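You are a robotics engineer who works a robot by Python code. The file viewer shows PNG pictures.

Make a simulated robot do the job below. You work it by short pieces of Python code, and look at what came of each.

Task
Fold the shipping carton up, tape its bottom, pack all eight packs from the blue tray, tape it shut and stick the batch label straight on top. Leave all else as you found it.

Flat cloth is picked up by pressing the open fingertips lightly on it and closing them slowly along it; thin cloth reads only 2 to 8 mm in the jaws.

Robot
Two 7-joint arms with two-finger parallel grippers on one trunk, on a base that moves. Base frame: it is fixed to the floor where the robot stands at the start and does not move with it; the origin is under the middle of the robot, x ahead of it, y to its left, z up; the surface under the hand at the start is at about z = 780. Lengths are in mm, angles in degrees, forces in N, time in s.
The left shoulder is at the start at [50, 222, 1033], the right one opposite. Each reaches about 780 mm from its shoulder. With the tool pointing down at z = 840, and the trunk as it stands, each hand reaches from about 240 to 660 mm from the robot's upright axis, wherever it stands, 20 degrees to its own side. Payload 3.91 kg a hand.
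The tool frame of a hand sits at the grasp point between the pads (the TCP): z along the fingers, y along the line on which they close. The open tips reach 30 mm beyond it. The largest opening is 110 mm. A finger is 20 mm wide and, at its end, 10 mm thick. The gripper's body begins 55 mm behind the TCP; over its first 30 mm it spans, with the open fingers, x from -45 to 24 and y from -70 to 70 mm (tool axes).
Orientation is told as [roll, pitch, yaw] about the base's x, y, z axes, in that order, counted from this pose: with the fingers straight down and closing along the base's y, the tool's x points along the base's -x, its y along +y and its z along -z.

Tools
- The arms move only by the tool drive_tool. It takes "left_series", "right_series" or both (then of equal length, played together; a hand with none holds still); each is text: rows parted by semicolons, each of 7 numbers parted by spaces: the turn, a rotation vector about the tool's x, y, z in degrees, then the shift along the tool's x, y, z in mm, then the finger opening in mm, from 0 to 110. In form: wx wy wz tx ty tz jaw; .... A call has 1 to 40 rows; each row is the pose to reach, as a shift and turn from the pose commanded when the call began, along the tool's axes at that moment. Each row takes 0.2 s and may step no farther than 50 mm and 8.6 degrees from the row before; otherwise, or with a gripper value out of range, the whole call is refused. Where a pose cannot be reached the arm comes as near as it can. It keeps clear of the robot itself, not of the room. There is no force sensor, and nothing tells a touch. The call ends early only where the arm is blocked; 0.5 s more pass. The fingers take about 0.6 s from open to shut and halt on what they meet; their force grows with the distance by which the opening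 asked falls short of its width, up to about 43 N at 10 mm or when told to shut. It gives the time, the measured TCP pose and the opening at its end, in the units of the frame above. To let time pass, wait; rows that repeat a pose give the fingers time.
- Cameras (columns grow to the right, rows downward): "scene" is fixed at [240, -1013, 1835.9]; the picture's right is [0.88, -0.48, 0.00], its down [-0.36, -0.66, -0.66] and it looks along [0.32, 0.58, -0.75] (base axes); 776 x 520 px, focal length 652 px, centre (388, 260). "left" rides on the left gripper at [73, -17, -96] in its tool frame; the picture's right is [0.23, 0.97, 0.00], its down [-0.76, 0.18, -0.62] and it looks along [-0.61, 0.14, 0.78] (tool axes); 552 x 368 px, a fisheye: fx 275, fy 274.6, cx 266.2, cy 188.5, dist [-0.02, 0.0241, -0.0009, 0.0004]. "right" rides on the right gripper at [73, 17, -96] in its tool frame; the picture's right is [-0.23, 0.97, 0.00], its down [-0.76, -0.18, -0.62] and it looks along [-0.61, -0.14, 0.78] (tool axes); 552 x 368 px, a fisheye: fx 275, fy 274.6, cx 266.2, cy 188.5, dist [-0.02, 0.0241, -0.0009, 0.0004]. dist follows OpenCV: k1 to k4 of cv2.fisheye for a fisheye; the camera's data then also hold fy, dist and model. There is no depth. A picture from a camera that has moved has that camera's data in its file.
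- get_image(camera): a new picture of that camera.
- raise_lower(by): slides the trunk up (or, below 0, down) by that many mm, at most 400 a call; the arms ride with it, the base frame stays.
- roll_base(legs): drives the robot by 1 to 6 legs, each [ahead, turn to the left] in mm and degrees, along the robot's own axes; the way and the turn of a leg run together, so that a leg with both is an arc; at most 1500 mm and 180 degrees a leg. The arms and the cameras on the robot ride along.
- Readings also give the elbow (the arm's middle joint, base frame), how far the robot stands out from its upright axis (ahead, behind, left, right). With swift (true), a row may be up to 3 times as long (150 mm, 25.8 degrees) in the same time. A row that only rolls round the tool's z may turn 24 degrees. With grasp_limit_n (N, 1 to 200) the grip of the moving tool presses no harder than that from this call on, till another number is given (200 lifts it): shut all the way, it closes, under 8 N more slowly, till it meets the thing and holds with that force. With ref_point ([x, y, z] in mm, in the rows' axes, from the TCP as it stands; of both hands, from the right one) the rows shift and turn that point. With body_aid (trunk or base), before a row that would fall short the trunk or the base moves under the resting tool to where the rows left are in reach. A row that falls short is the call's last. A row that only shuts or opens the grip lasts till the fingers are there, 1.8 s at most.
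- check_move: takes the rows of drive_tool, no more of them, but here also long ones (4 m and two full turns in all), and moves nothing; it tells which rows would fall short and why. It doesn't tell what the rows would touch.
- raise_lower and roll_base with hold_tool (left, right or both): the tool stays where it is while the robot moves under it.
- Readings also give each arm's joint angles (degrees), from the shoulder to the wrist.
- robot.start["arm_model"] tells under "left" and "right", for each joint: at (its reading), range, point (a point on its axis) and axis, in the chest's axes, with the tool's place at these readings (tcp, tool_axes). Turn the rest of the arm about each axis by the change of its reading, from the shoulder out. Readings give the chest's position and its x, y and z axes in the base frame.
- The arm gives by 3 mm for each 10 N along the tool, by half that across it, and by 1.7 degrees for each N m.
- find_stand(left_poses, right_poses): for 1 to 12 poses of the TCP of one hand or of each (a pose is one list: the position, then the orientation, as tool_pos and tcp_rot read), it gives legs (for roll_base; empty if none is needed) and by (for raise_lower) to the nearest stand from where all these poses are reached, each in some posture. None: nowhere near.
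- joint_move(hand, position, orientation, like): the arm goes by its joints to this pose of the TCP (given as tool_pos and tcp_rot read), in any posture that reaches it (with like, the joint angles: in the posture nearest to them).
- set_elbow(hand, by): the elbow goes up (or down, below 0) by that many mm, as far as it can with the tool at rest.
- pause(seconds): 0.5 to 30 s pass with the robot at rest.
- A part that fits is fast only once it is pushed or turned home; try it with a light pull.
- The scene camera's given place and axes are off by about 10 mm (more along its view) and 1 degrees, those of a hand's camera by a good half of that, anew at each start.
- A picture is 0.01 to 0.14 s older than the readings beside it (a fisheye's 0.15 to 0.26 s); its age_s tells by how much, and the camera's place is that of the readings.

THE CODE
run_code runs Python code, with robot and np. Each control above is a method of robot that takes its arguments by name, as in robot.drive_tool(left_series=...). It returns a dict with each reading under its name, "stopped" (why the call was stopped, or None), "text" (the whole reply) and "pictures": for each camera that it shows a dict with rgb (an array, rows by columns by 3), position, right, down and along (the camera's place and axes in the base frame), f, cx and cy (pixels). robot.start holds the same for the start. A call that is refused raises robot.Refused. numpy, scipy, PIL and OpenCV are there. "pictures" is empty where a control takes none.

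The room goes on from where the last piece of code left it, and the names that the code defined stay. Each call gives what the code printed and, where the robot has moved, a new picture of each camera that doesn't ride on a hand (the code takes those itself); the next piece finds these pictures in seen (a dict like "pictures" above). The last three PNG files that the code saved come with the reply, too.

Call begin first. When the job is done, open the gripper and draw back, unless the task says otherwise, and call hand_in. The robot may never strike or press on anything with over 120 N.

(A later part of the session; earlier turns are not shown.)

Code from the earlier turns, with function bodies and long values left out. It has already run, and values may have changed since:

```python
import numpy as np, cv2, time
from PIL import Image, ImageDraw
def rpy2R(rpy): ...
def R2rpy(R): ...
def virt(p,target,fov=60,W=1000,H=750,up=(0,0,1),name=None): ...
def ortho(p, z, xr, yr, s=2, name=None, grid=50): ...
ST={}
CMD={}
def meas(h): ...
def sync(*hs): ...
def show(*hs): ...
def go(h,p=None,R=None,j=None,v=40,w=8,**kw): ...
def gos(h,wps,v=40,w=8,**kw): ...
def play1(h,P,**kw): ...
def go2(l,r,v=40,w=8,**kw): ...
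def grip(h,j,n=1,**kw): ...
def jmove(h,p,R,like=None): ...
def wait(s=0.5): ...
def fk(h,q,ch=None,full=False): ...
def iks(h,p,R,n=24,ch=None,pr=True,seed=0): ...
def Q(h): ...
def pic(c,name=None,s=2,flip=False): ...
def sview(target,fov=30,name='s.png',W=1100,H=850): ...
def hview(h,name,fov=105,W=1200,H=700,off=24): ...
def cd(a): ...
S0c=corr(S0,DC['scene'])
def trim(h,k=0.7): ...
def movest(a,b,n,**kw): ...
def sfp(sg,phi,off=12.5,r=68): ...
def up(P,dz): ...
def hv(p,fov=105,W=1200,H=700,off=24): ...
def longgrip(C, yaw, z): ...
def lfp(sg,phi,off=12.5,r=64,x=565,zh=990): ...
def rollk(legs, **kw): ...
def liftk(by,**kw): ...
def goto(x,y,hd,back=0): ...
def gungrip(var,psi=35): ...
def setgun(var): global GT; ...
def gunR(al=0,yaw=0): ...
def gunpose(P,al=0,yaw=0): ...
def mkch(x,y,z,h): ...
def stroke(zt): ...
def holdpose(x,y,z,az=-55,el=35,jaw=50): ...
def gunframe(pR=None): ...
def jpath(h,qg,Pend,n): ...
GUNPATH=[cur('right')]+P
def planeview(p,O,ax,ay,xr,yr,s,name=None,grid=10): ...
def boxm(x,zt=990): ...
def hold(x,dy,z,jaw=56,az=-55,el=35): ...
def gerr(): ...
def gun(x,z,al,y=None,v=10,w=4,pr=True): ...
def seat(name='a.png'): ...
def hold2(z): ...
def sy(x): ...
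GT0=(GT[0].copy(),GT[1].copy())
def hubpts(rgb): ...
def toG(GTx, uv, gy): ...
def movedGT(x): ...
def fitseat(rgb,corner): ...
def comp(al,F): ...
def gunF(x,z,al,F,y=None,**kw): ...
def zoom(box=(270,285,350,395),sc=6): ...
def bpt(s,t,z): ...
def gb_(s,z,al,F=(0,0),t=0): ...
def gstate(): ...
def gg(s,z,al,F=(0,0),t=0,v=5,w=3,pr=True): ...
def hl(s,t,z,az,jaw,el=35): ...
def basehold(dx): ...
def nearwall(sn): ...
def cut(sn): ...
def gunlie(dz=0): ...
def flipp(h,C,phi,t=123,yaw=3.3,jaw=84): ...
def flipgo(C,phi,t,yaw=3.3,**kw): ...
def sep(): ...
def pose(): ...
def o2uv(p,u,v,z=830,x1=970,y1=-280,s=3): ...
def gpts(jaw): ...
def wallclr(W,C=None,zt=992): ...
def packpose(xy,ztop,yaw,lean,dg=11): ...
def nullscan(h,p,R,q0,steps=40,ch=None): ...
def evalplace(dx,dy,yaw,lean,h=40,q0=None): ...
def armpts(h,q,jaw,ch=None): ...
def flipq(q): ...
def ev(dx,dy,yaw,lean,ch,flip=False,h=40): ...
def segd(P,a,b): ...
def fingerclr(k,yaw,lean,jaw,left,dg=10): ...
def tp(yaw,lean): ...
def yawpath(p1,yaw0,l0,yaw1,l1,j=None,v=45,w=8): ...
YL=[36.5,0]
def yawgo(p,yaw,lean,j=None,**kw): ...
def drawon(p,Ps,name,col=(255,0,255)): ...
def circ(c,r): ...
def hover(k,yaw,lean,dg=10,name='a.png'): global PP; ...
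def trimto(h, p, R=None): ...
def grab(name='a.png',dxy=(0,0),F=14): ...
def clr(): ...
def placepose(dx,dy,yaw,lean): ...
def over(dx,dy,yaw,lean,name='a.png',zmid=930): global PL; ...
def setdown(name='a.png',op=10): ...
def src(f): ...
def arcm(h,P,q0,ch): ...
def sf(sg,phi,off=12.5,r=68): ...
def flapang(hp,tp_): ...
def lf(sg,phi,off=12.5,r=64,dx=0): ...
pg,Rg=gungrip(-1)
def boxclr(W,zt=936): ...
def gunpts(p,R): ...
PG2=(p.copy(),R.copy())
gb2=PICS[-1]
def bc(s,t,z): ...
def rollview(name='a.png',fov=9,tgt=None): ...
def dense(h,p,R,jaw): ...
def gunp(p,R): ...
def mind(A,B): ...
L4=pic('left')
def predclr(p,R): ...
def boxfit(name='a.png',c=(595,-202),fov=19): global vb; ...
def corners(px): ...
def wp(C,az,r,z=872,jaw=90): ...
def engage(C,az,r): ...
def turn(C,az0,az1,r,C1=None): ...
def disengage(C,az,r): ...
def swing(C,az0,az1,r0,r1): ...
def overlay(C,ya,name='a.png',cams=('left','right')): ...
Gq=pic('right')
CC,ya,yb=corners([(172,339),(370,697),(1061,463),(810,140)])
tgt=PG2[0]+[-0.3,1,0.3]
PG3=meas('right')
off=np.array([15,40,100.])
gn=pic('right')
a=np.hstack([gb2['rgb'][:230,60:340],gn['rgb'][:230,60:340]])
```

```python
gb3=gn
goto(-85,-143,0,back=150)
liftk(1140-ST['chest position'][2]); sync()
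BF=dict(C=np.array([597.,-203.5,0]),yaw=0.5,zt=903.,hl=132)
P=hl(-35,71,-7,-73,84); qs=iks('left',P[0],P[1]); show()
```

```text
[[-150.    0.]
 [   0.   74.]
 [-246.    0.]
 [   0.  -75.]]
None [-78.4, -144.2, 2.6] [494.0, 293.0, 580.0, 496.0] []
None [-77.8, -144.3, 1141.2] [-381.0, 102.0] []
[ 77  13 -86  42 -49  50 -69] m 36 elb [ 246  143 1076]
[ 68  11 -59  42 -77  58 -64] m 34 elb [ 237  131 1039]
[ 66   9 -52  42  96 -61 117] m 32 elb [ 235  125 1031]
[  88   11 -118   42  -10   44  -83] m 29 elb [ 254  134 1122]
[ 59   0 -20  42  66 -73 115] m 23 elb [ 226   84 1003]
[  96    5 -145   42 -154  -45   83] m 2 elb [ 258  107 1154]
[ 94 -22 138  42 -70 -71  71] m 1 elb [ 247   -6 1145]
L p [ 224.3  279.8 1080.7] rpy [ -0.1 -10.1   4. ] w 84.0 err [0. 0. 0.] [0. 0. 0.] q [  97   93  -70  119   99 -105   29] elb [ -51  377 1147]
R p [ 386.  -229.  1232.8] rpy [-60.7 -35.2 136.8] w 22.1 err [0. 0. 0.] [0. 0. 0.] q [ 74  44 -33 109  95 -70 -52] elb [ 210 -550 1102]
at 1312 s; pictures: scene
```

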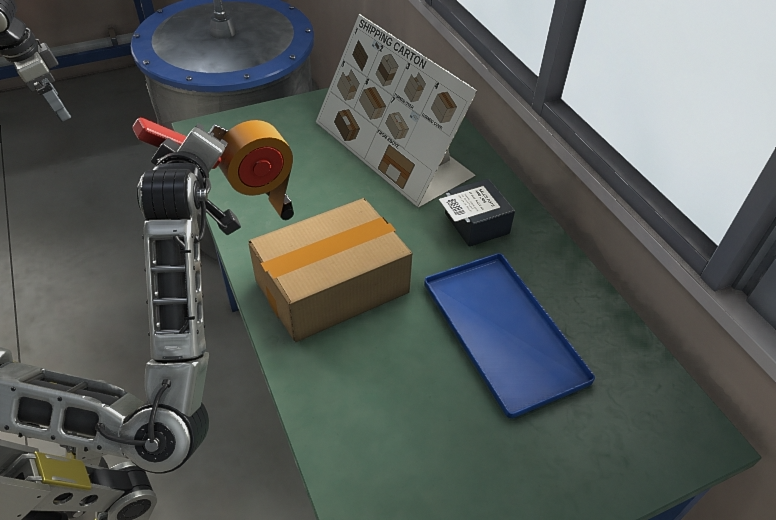

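```python
P=hl(-170,330,170,-73,84); jmove('left',P[0],P[1],like=[85,50,-75,105,-70,70,-30])
gos('left',[hl(-35,140,70,-73,84),hl(-35,71,25,-73,84)],v=35); wait(0.5); trim('left',0.8)
go('left',*hl(-35,71,3,-73,84),v=8,quiet=True); go('left',*hl(-35,71,-8,-73,84),v=3)
GT=(GT0[0]-gunR(10).T@[5,-1.2,0],GT0[1])
gg(-75,90,0,v=25); wait(0.5); trim('right',0.8); gg(-75,26,0,v=12); wait(0.6); print(gstate())
v=rollview('a.png',10); L3=pic('left'); ortho(L3,903,(430,750),(-320,-90),s=3,name='c.png',grid=20); Image.fromarray(hv(L3)['rgb']).save('b.png')
```

```text
L p [ 419.5  142.3 1099.3] rpy [  0.1  55.1 107.7] w 84.0 err [0. 0. 0.] [0. 0. 0.] q [ 89  64 -74  82 -46  73 -58] elb [  99  347 1135]
L p [ 555.2 -115.5  949.8] rpy [ -0.1  54.9 107.4] w 84.0 err [-0.5 -0.7 -3.6] [ 0.1 -0.  -0. ] q [ 78  15 -79  46 -57  53 -62] elb [ 245  150 1076]
L p [ 556.3 -114.5  928.8] rpy [ -0.1  55.8 107.5] w 84.0 err [0.6 0.3 8.4] [-0.7 -0.3  0.1] q [ 75  14 -78  43 -56  52 -66] elb [ 244  144 1065]
(-75, 90, 0, (0, 0)) at [-75.   -0.7  91.1] err [-0.  -0.7  1.1] rot [-0.1  0.2 -0.1] 22.1 L [ 0.3 -0.1  8.3]
(-75, 26, 0, (0, 0)) at [-74.   -1.7  25.5] err [ 1.  -1.7 -0.5] rot [-0.  -0.2 -0.2] 22.1 L [0.2 0.  8.3]
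(array([-74. ,  -1.9,  25.2]), array([ 1. , -1.8, -0.8]), array([-0.1, -0.1, -0.1]))
at 1327 s; pictures: scene, a.png, c.png, b.png
```

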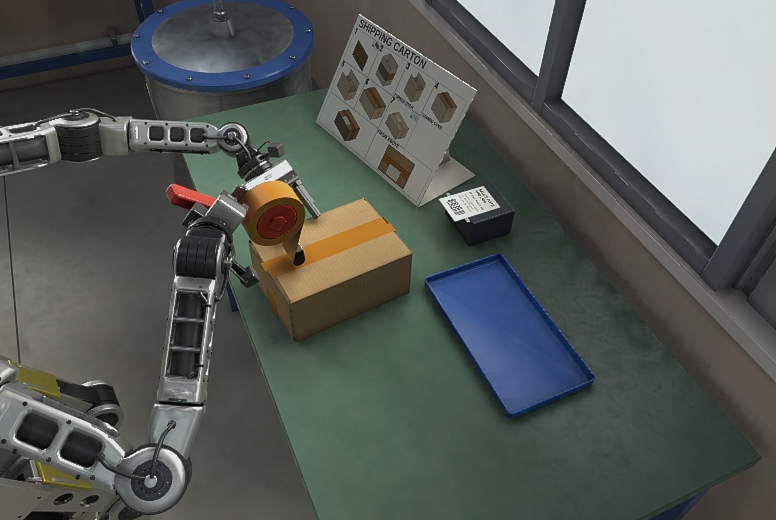

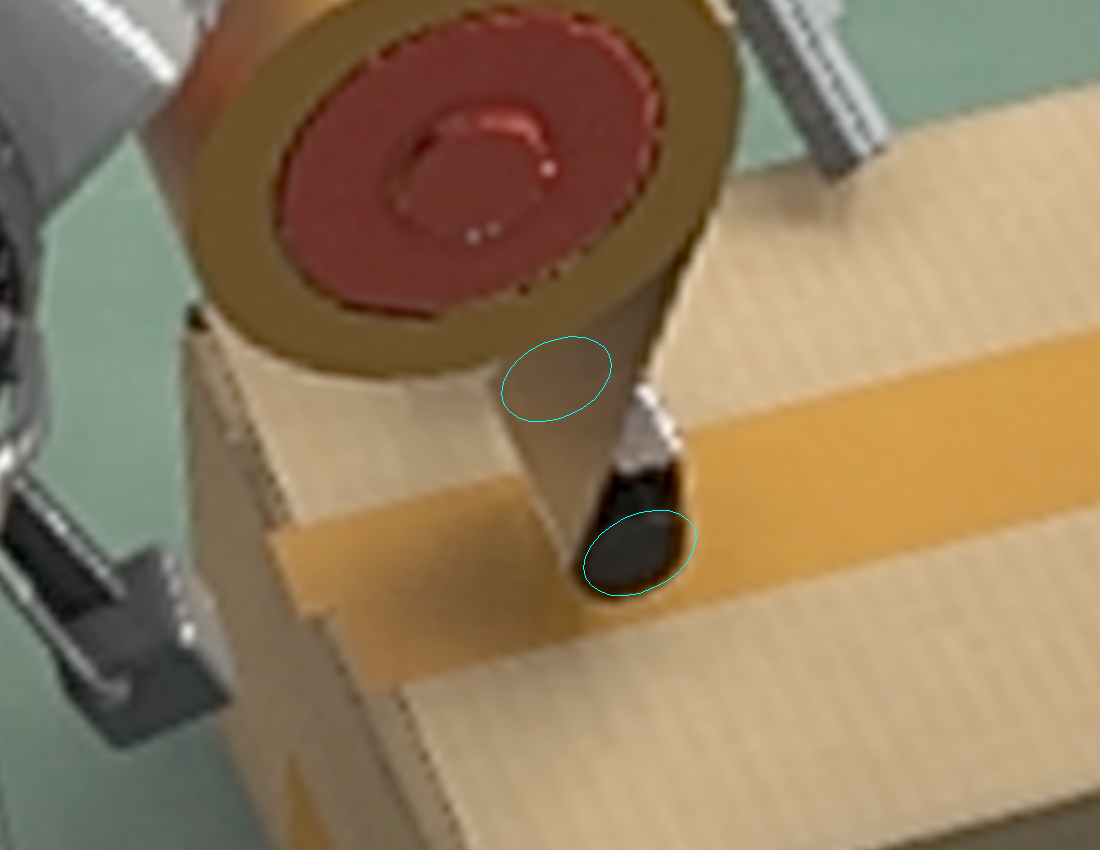

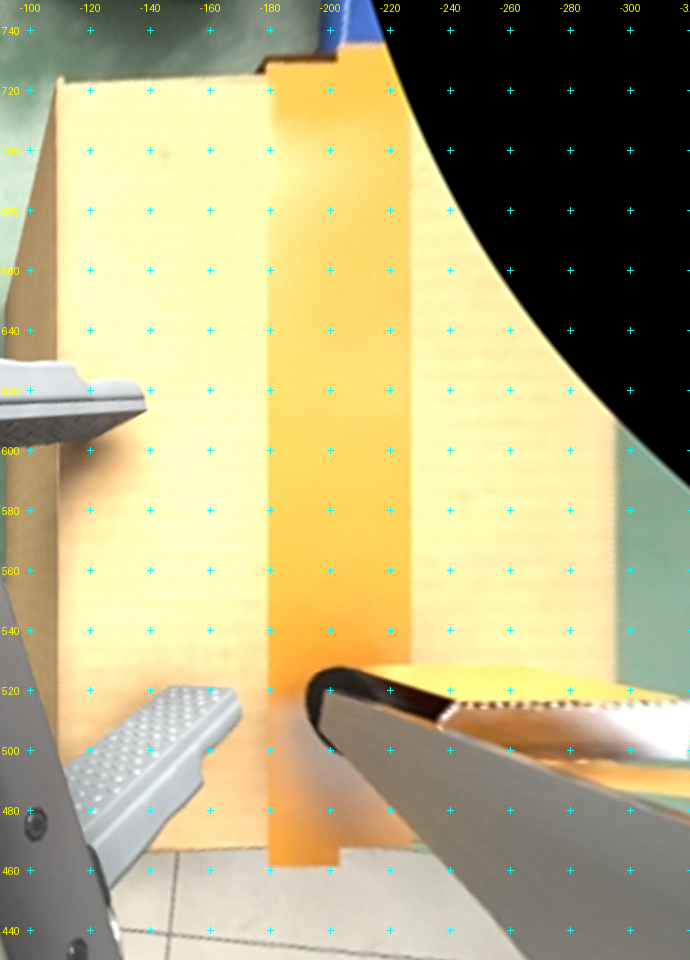

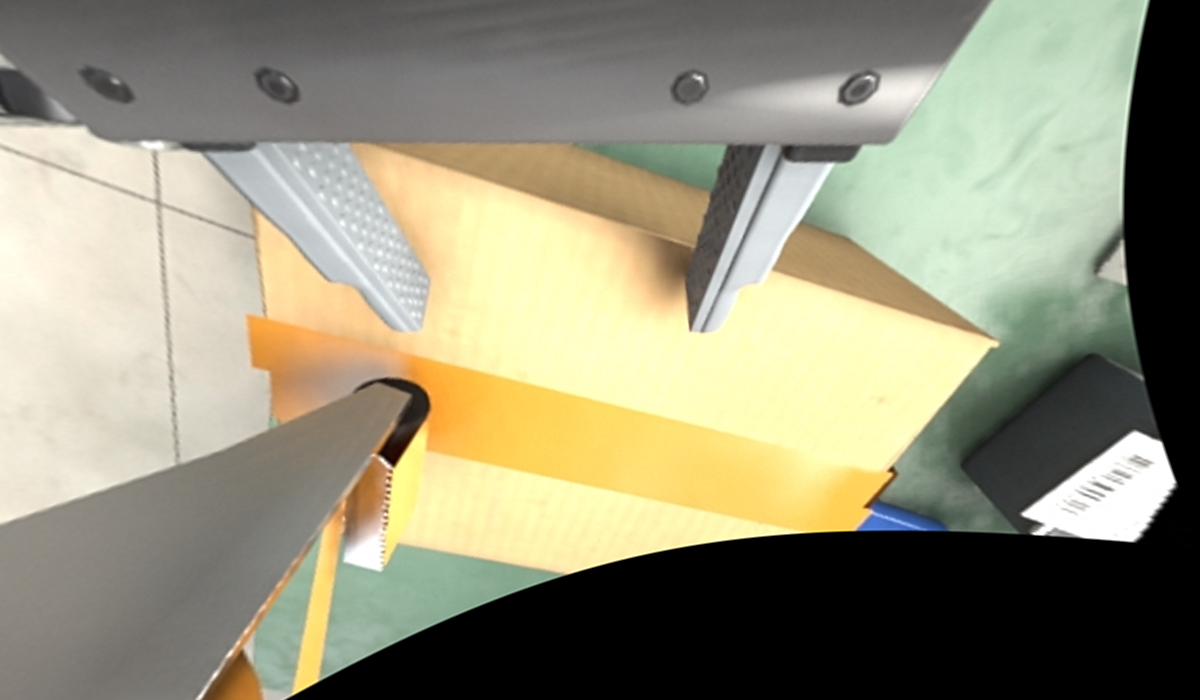

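```python
GT=(GT0[0]-gunR(10).T@[2.6,-1.2,0],GT0[1]); sn=-131.5
gg(-70,15,0,v=4); gg(-70,11.5,0,(0,3),v=2); gg(-70,11,0,(0,8),v=2); gg(-90,11,0,(0,8),v=3); gg(-112,11,5,(0,7.5),v=3,w=2)
wait(0.5); hview('left','b.png')
```

```text
(-70, 15, 0, (0, 0)) at [-68.8  -0.3  14.9] err [ 1.2 -0.3 -0.1] rot [ 0.  -0.  -0.1] 22.1 L [0.2 0.  8.3]
(-70, 11.5, 0, (0, 3)) at [-70.    1.2  12. ] err [1.7 1.2 2.3] rot [ 0.1 -0.7 -0.1] 22.1 L [0.2 0.  8.3]
(-70, 11, 0, (0, 8)) at [-67.9   0.5  11.6] err [6.6 0.5 5.5] rot [ 0.2 -1.5  0.1] 22.1 L [-0.3 -1.6  9.8]
(-90, 11, 0, (0, 8)) at [-89.3   0.1  11.9] err [5.2 0.1 5.7] rot [-0.  -1.8  0. ] 22.1 L [-0.4 -1.7  9.8]
(-112, 11, 5, (0, 7.5)) at [-111.5    0.6   11.2] err [5.  0.7 5.5] rot [ 0.1 -2.   0. ] 22.1 L [-0.4 -1.7  9.8]
at 1335 s; pictures: scene, b.png
```

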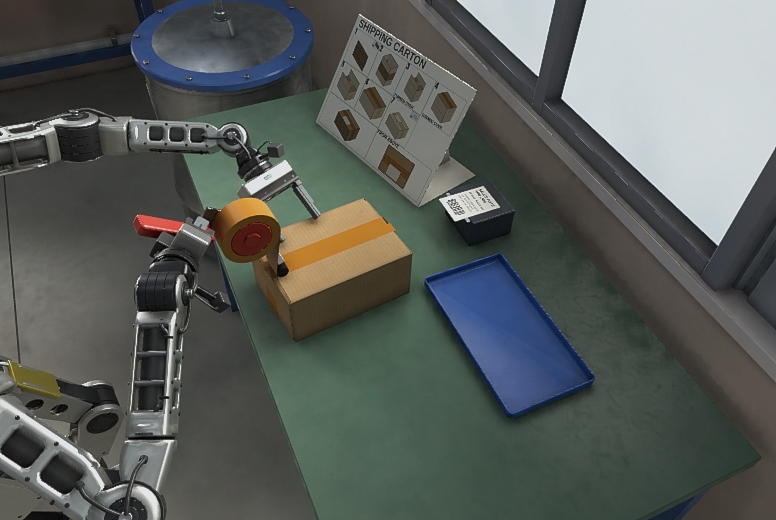

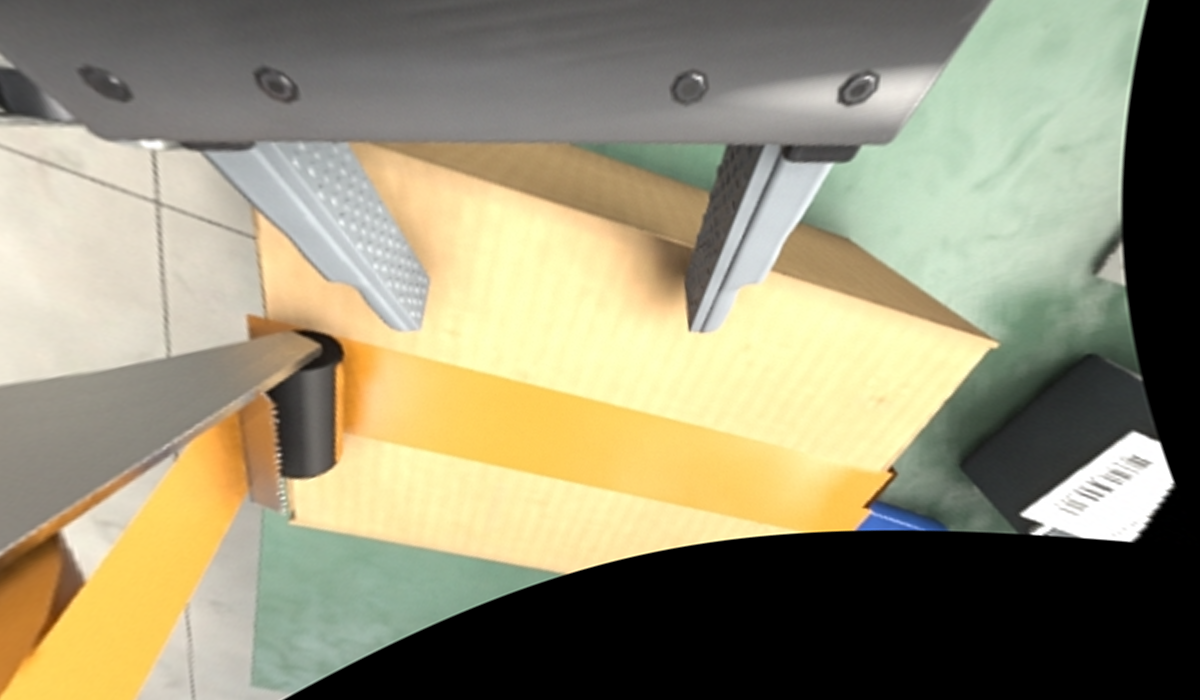

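```python
gg(sn+3,11,10,(0,6),v=3,w=2); gg(sn-6,10,10,(-1,1.5),v=2); gg(sn-12,4,10,(-1,0),v=2); gg(sn-13,-4,10,(-1,0),v=2)
assert gstate()[0][2]<1
gg(sn-11.7,-8,10,(-4,0),v=2); gg(sn-11.7,-9,10,(-7.5,0),v=1.5); assert gstate()[0][2]<-3
gg(sn-11.7,-32,10,(-7.5,0),v=3)
wait(0.5); rollview('a.png',10)
```

```text
(-128.5, 11, 10, (0, 6)) at [-125.7    0.6   10.8] err [6.4 0.6 4.6] rot [ 0.2 -1.8  0.2] 22.1 L [-0.5 -1.4  9.7]
(-137.5, 10, 10, (-1, 1.5)) at [-135.6    1.5    8.4] err [ 2.   1.5 -1. ] rot [ 0.3 -0.4  0.2] 22.1 L [-0.5 -1.3  9.7]
(-143.5, 4, 10, (-1, 0)) at [-141.5   -0.6    3. ] err [ 1.2 -0.6 -1.6] rot [ 0.  -0.1 -0. ] 22.1 L [-0.1 -1.3  9.7]
(-144.5, -4, 10, (-1, 0)) at [-144.8    1.    -5.7] err [-1.1  1.  -2.3] rot [0.1 0.5 0.3] 22.1 L [-0.3 -1.2  9.7]
(-143.2, -8, 10, (-4, 0)) at [-143.9    0.6   -9.9] err [-3.9  0.6 -4.3] rot [0.1 1.  0.4] 22.1 L [-0.4 -1.2  9.8]
(-143.2, -9, 10, (-7.5, 0)) at [-143.     2.1   -9.6] err [-5.7  2.  -5.1] rot [0.1 1.7 0.4] 22.1 L [-0.3 -1.2  9.8]
(-143.2, -32, 10, (-7.5, 0)) at [-140.6    1.9  -30.6] err [-3.3  1.9 -3.1] rot [0.2 1.2 0.4] 22.1 L [-0.4 -1.2  9.8]
at 1345 s; pictures: scene, a.png
```

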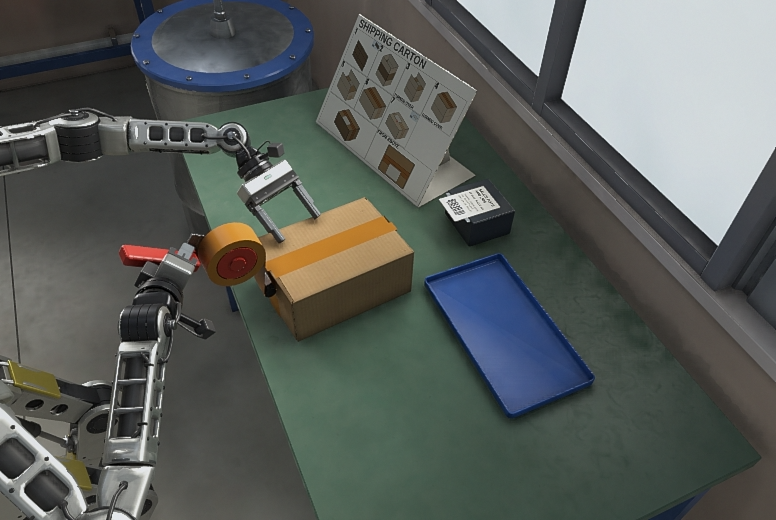

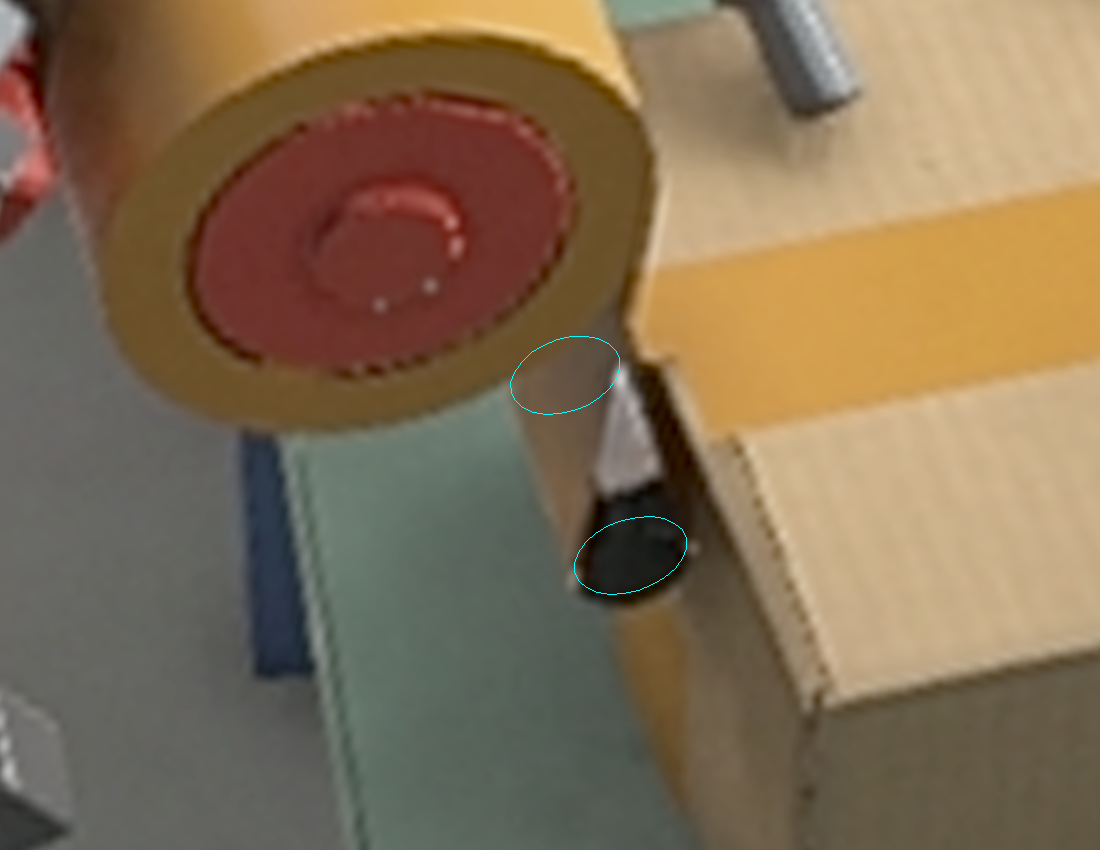

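```python
sn=-129
gg(sn-11.7,-36,10,(-7,0),v=1.5); gg(sn-11.7,-48,10,(-7,0),v=3); gg(sn-11.7,-59,10,(-7,0),v=3)
sn=gstate()[0][0]+11.7; print(sn)
cut(sn); gg(-195,-35,5,v=10); wait(0.6)
rollview('a.png',13,tgt=(455,-205,860))
L4=pic('left'); virt(L4,gunframe()[0]+[15,0,0],50,1100,800,name='b.png')
```

```text
(-140.7, -36, 10, (-7, 0)) at [-139.3    0.9  -35.5] err [-4.1  0.9 -3.7] rot [0.2 1.5 0.3] 22.1 L [-0.4 -1.2  9.8]
(-140.7, -48, 10, (-7, 0)) at [-139.3   -0.1  -47.3] err [-4.1 -0.1 -3.5] rot [0.  1.1 0.3] 22.1 L [-0.4 -1.2  9.8]
(-140.7, -59, 10, (-7, 0)) at [-138.6    1.1  -57.6] err [-3.5  1.1 -2.8] rot [0.1 1.  0.3] 22.1 L [-0.4 -1.2  9.8]
-126.93193686345192
(np.float64(-138.4), -58, 0, (-3, 0)) at [-138.3   -0.1  -59.7] err [-2.9 -0.1 -3.4] rot [-0.2  1.   0.6] 22.1 L [-0.3 -1.3  9.7]
(np.float64(-142.5), -57, -10, (-3, 0)) at [-141.2   -0.8  -57.5] err [-2.2 -0.8 -1.9] rot [-0.1  0.8  0.4] 22.1 L [-0.5 -1.2  9.8]
(np.float64(-146.4), -55, -20, (-2.5, 0)) at [-145.6   -0.2  -52.6] err [-2.4 -0.3  1.6] rot [-0.   0.6  0.5] 22.1 L [-0.6 -1.3  9.7]
(np.float64(-154.9), -52, -15, (0, 0)) at [-152.6    0.3  -52.4] err [ 2.4  0.4 -0.4] rot [ 0.2 -0.2  0.2] 22.1 L [-0.1 -1.3  9.7]
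(np.float64(-171.9), -50, -5, (0, 0)) at [-169.6    1.5  -50.4] err [ 2.3  1.5 -0.4] rot [ 0.1 -0.  -0.1] 22.1 L [-0.1 -1.2  9.7]
NOTE ['right hand out of reach, approached as far as the arm can: row 6 (row 6: joint 4 at its end (1 is at the shoulder); short by 4.0 mm and 1.0 degrees)']
R p [ 276.8 -211.3 1020. ] rpy [-64.3 -31.7 138.3] w 22.1 err [ 5.4 -0.7 -0.6] [-0.1  0.2  0.3] q [ 30  63 -37 144  63 -38 -46] elb [  77 -621 1018]
(-195, -35, 5, (0, 0)) at [-190.3   -0.4  -36.1] err [0. 0. 0.] rot [0. 0. 0.] 22.1 L [-0.2 -1.2  9.7]
Traceback (most recent call last):
  File "code193", line 4, in <module>
    cut(sn); gg(-195,-35,5,v=10); wait(0.6)
             ~~^^^^^^^^^^^^^^^^^
  File "code87", line 13, in gg
    assert ok and ST['right_width']<22.8, 'stop'
           ^^^^^^^^^^^^^^^^^^^^^^^^^^^^^
AssertionError: stop
at 1363 s; pictures: scene
```

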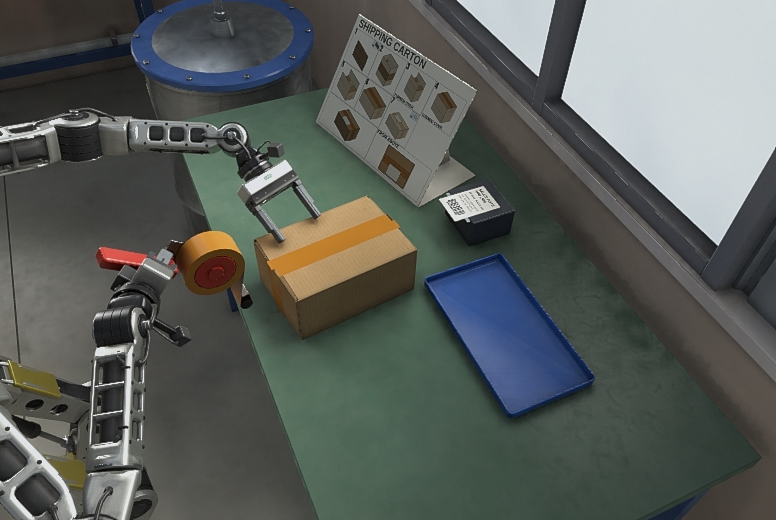

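```python
wait(0.5); rollview('a.png',13,tgt=(465,-205,860))
L4=pic('left'); virt(L4,gunframe()[0]+[15,0,0],50,1100,800,name='b.png')
```

```text
at 1364 s; pictures: scene, a.png, b.png
```

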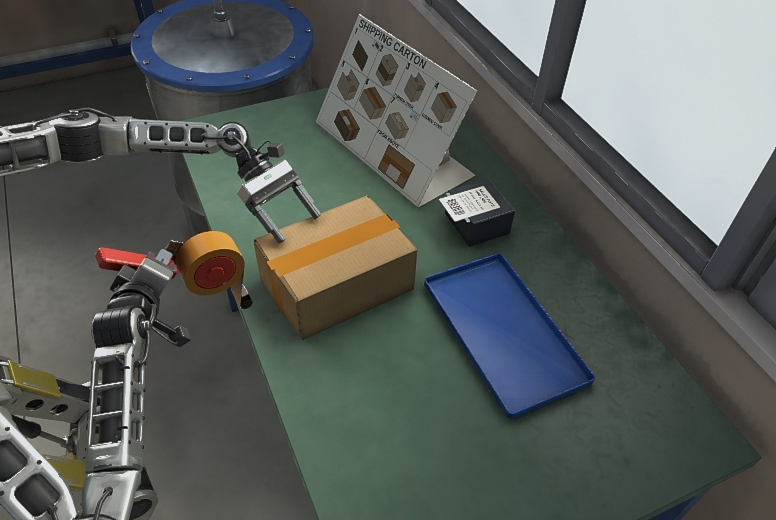

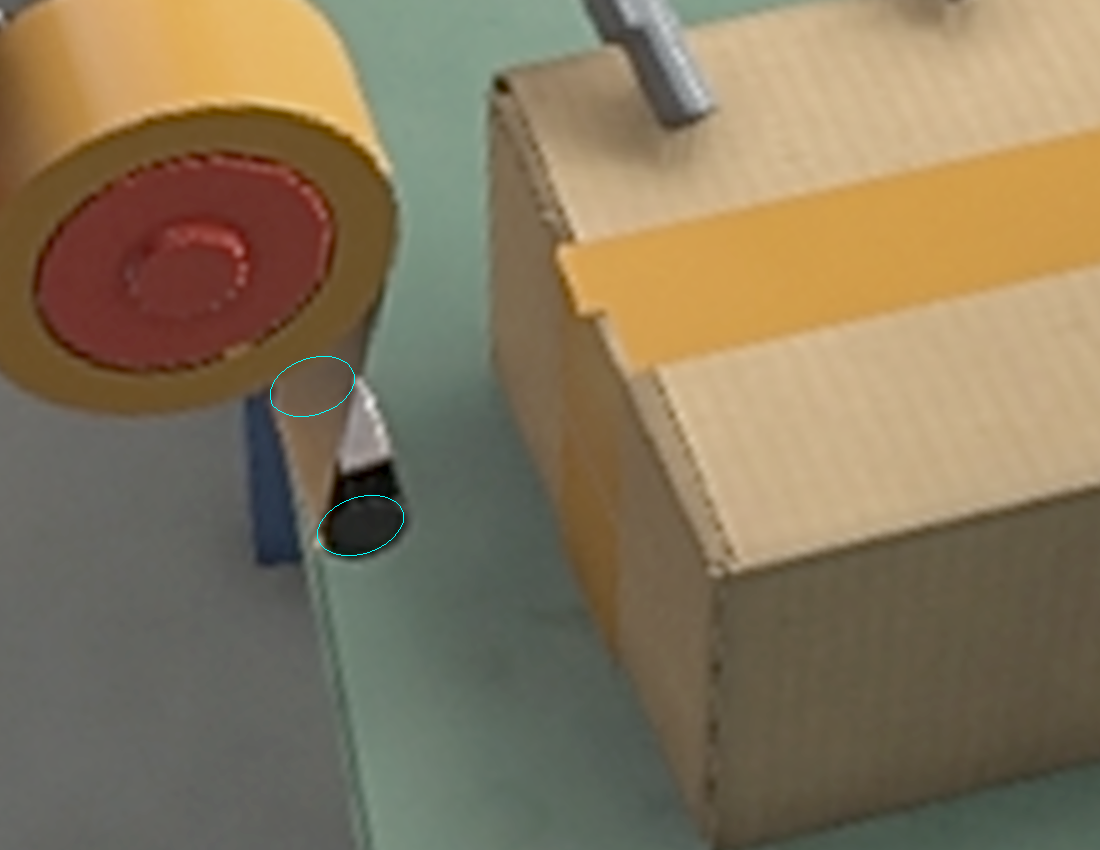

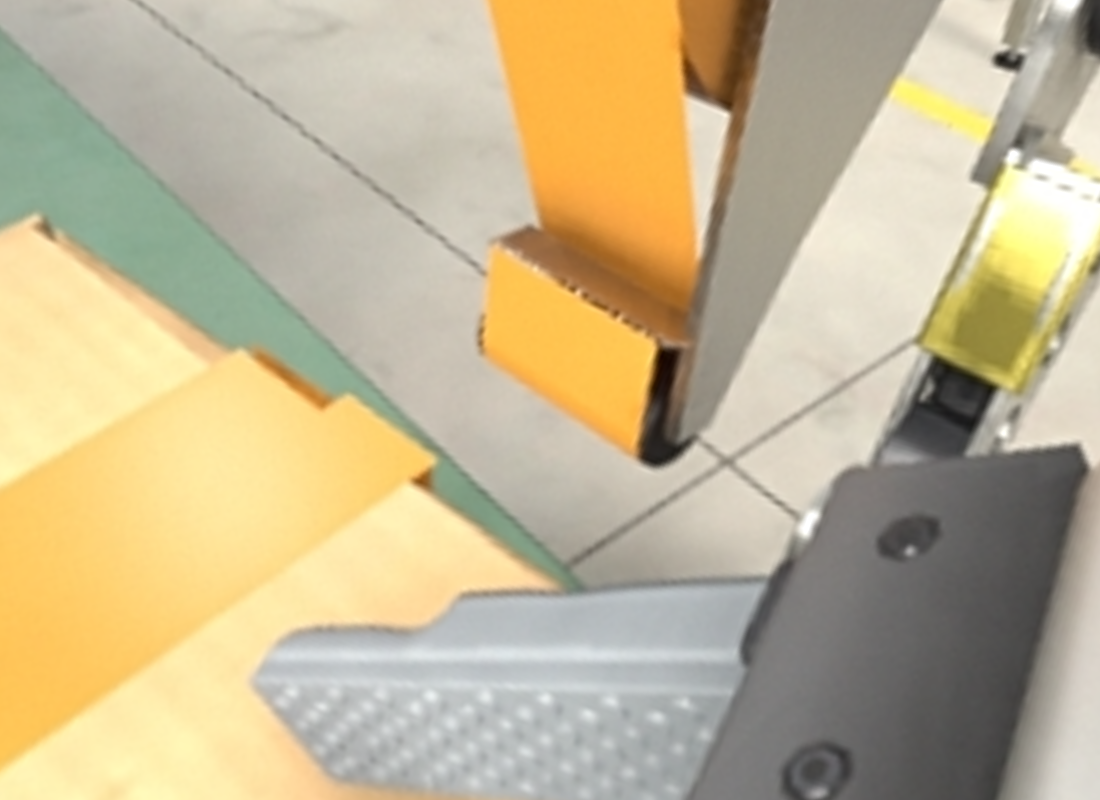

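```python
go('left',*hl(-35,71,10,-73,84),v=5,quiet=True); go('left',*hl(-45,100,110,-73,84),v=25,quiet=True)
gg(-180,-20,-3,v=10); gg(-180,60,-3,v=20); GT=GT0
go('right',*gunpose((450,-204,1070),0,0),v=35)
sync('left'); go('left',*holdpose(330,190,1090,-65,35,84),quiet=True)
jmove('left',(255,260,1090),rpy2R((0,-10,0)),like=[97,85,-72,115,98,-103,30])
liftk(1168-ST['chest position'][2])
goto(55,95,0); rollk([[125-pose()[0],0]]); print(ST['chest position'])
sync('right'); off=np.array([15,40,100.])
go('right',GUNPATH[-1][0]+off,GUNPATH[-1][1],v=35)
play1('right',[(p+off,R,0) for p,R,j in GUNPATH[::-1]]); wait(0.5)
gn=pic('right'); a=np.hstack([gb3['rgb'][:230,60:340],gn['rgb'][:230,60:340]]); Image.fromarray(a).resize((1400,575),Image.BICUBIC).save('a.png')
```

```text
(-180, -20, -3, (0, 0)) at [-179.9    1.9  -20. ] err [0.1 1.9 0. ] rot [ 0.4 -0.   0. ] 22.1 L [-1.3  0.7  0.8]
(-180, 60, -3, (0, 0)) at [-179.     0.2   60.3] err [1.  0.3 0.3] rot [ 0.1  0.2 -0.1] 22.1 L [-1.2  0.7  0.7]
R p [ 336.7 -211.1 1232.9] rpy [-60.1 -35.5 135. ] w 22.1 err [ 1.  -1.6 -0. ] [-0.   0.4 -0.2] q [ 76  45 -33 120  92 -71 -38] elb [ 207 -557 1098]
L p [ 253.7  259.5 1090.8] rpy [  0.2 -10.    0.1] w 84.0 err [0. 0. 0.] [0. 0. 0.] q [  95   84  -66  115   98 -108   29] elb [  -6  375 1147]
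None [-78.7, -144.8, 1168.7] [-413.0, 70.0] []
[[  0.  58.]
 [274.   0.]
 [  0. -61.]]
None [48.5, 89.6, 0.1] [446.0, 293.0, 579.0, 501.0] []
None [130.8, 88.9, 0.1] [446.0, 293.0, 578.0, 502.0] []
[129.3, 88.4, 1169.3]
R p [ 591.     4.2 1264.7] rpy [-60.6 -34.9 135.3] w 22.1 err [ 0.3 -0.3  1.8] [-0.2 -0.3 -0.2] q [ 76  41 -35 108  94 -70 -50] elb [ 410 -320 1129]
R p [ 605.6   38.3 1181.1] rpy [  0.1  35.  -86.3] w 22.1 err [ 0.6 -1.7  1.1] [ 0.  -0.1 -0. ] q [ 94  29 -63  82 111 -91 146] elb [ 446 -262 1196]
at 1397 s; pictures: scene, a.png
```

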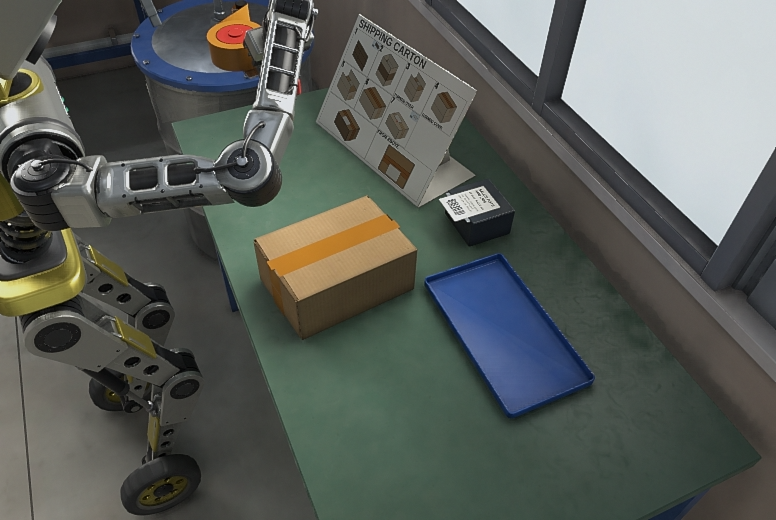

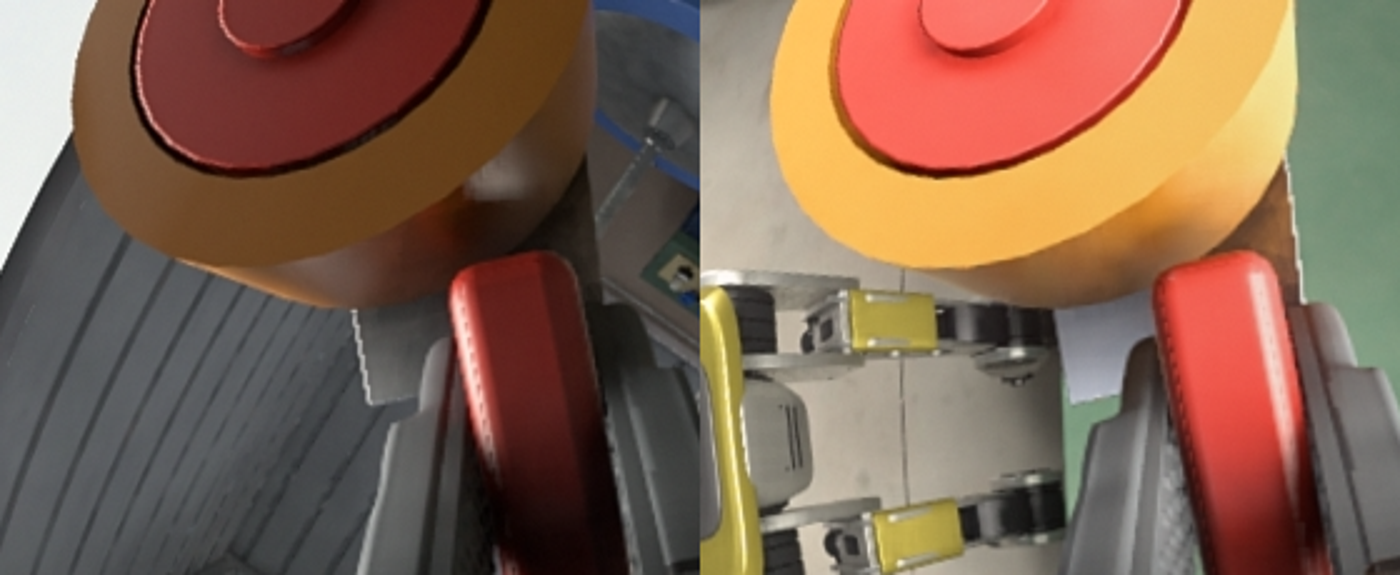

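```python
sync('right'); p0,R0g=PG3; p0=p0+[0.5,-1,0]
go('right',p0+[0,-10,130],R0g,v=35,quiet=True); print(predclr(p0,R0g)); assert predclr(p0,R0g)[0]>30
wait(0.5); trim('right'); go('right',p0+[0,0,25],R0g,v=20,quiet=True); wait(0.5); trim('right',0.7)
go('right',p0+[0,0,5],R0g,v=6,quiet=True); go('right',p0+[0,0,0.0],R0g,v=2); wait(0.5)
grip('right',54,3,quiet=True)
go('right',p0-30*R0g[:,2]+[0,0,15],v=12,quiet=True); go('right',p0+[-20,-50,200],v=35,quiet=True)
gos('right',[((600,0,1060),rpy2R((0,10,-45)),90),((560,-200,1070),(0,-5,0),90)],quiet=True)
goto(60,-260,55,back=60)
x,y,h=pose(); L=(140-x)/cd(h); rollk([[L,0]]); show(); print(fk('right',Q('right'),None,True)[2][1])
sync('right'); YL[:]=[R2rpy(CMD['right'][1])[2],5]
yawgo([720,-330,1060],20,0,100,quiet=True); wait(0.5)
Sg=pic('scene'); a=np.hstack([ortho(S0c,820,(540,740),(40,380),s=2,grid=20),ortho(Sg,820,(540,740),(40,380),s=2,grid=20)]); Image.fromarray(a).save('c.png')
```

```text
(np.float64(56.82929417047718), array([ 61.,   7., -75.,  52.,  91., -59., 119.]))
R p [651.4 140.2 814.1] rpy [  0.4  35.1 -85.9] w 22.1 err [ 0.7 -2.2  0. ] [-0.2 -0.1  0.3] q [ 60   7 -75  52  91 -60 119] elb [ 442 -148 1026]
[[ -60.    0.]
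 [   0.   88.]
 [-349.    0.]
 [   0.  -33.]]
None [66.8, -260.1, 55.9] [471.0, 293.0, 579.0, 543.0] []
None [140.4, -149.9, 56.0] [471.0, 293.0, 579.0, 542.0] []
L p [  13.5  355.7 1125.8] rpy [ 0.1 -9.9 53.4] w 84.0 err [-0.3 -0.1  0.1] [-0.1  0.1  0.1] q [  96   85  -68  115   98 -107   29] elb [-238  212 1185]
R p [ 619.    43.2 1070.2] rpy [-0.1 -5.2 56.3] w 90.1 err [ 1.2 -0.7  0.1] [ 0.3 -0.1  0.5] q [  91   62  -74  107   91 -102   45] elb [ 648 -247 1179]
[ 349.7 -235.9 1171.5]
at 1424 s; pictures: scene, c.png
```

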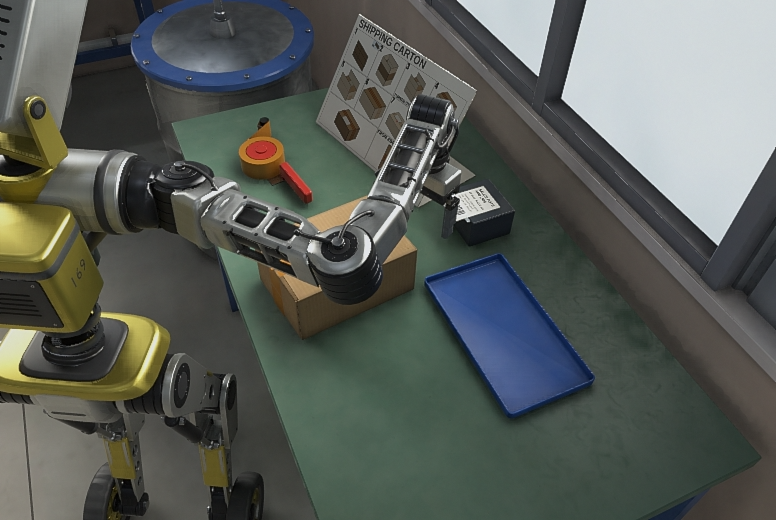

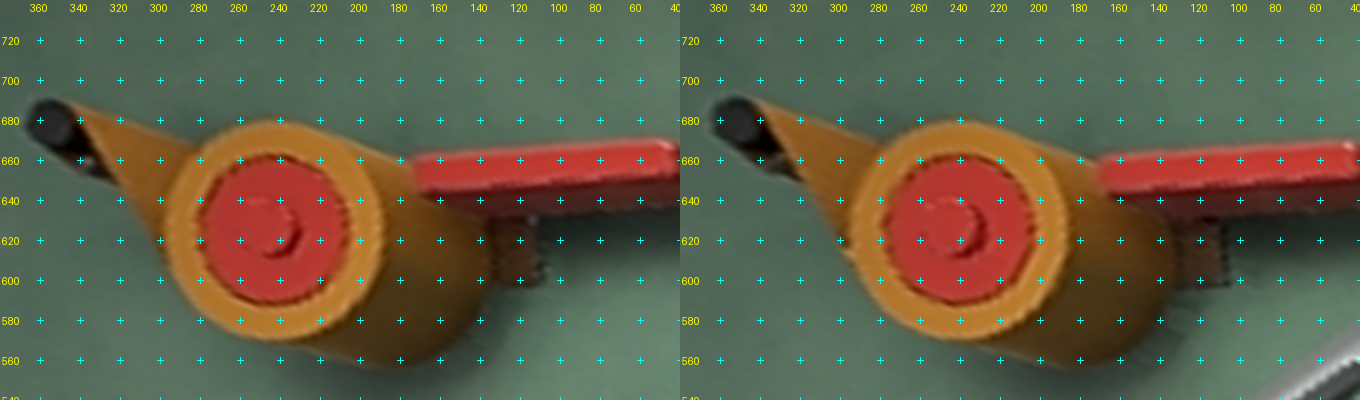

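```python
liftk(1130-ST['chest position'][2]); sync('right')
yawgo([800,-210,1010],-5.7,0,92,quiet=True); yawgo([897,-184.5,905],-5.7,0,92); wait(0.6)
Lb=pic('right'); Image.fromarray(hv(Lb)['rgb']).save('b.png'); ortho(Lb,853,(870,1040),(-280,-90),s=5,name='c.png',grid=10)
```

```text
None [136.4, -152.8, 1137.0] [-375.0, 107.0] []
R p [ 896.8 -185.   906.4] rpy [ 0.   0.1 -5.9] w 92.3 err [-0.2 -0.5  1.4] [ 0.   0.1 -0.2] q [ 71  73 -69  48  84 -88  35] elb [ 634 -307 1107]
at 1429 s; pictures: scene, b.png, c.png
```

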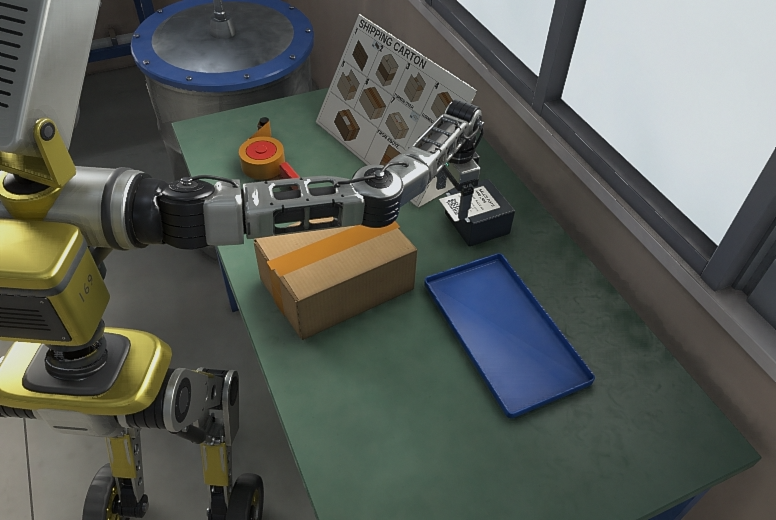

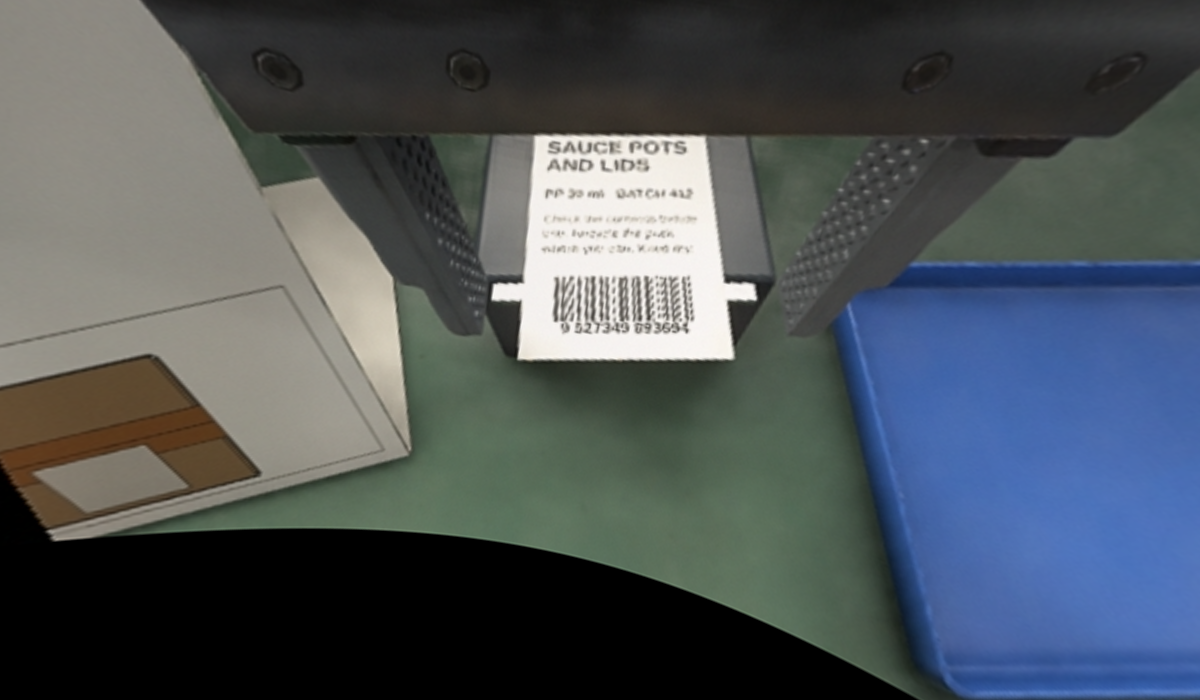

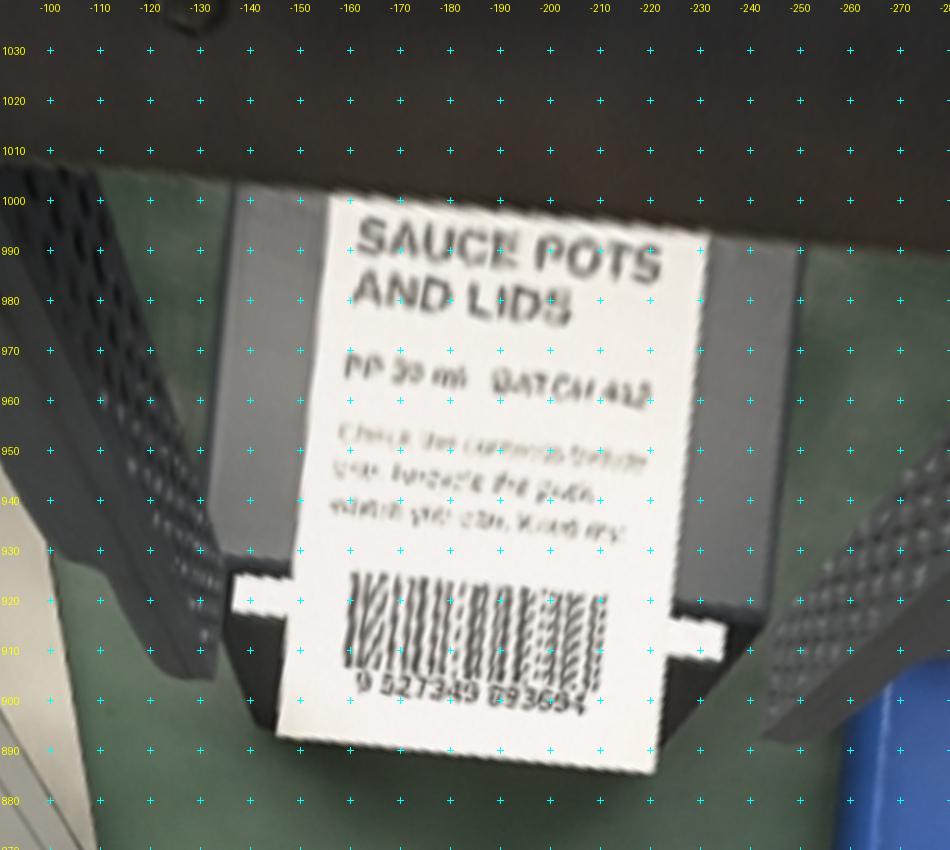

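```python
RL=tp(-5.5,0); PLb=np.array([899.6,-184.1,878.5])
trim('right',0.8); go('right',PLb,RL,v=5); wait(0.5); trim('right',0.6); go('right',PLb,RL,quiet=True)
grip('right',82,2,grasp_limit_n=8); wait(0.6)
def labview(name='b.png',fov=60):
    p=pic('right'); t=meas('right'); return virt(p,t[0]+t[1]@[-15,0,25],fov,1200,800,up=-t[1][:,0],name=name)
labview(); sview((930,-185,853),7,'a.png')
```

```text
R p [ 901.7 -184.9  878.6] rpy [ 0.1 -0.1 -5.5] w 92.3 err [ 2.1 -0.8  0.1] [ 0.1 -0.1  0. ] q [ 67  72 -69  44  86 -84  33] elb [ 640 -303 1096]
R p [ 899.1 -185.4  877.9] rpy [ 0.1 -0.2 -5.6] w 83.2 err [-0.5 -1.3 -0.6] [ 0.1 -0.2 -0.1] q [ 67  72 -69  46  86 -84  34] elb [ 639 -302 1098]
at 1434 s; pictures: scene, b.png, a.png
```

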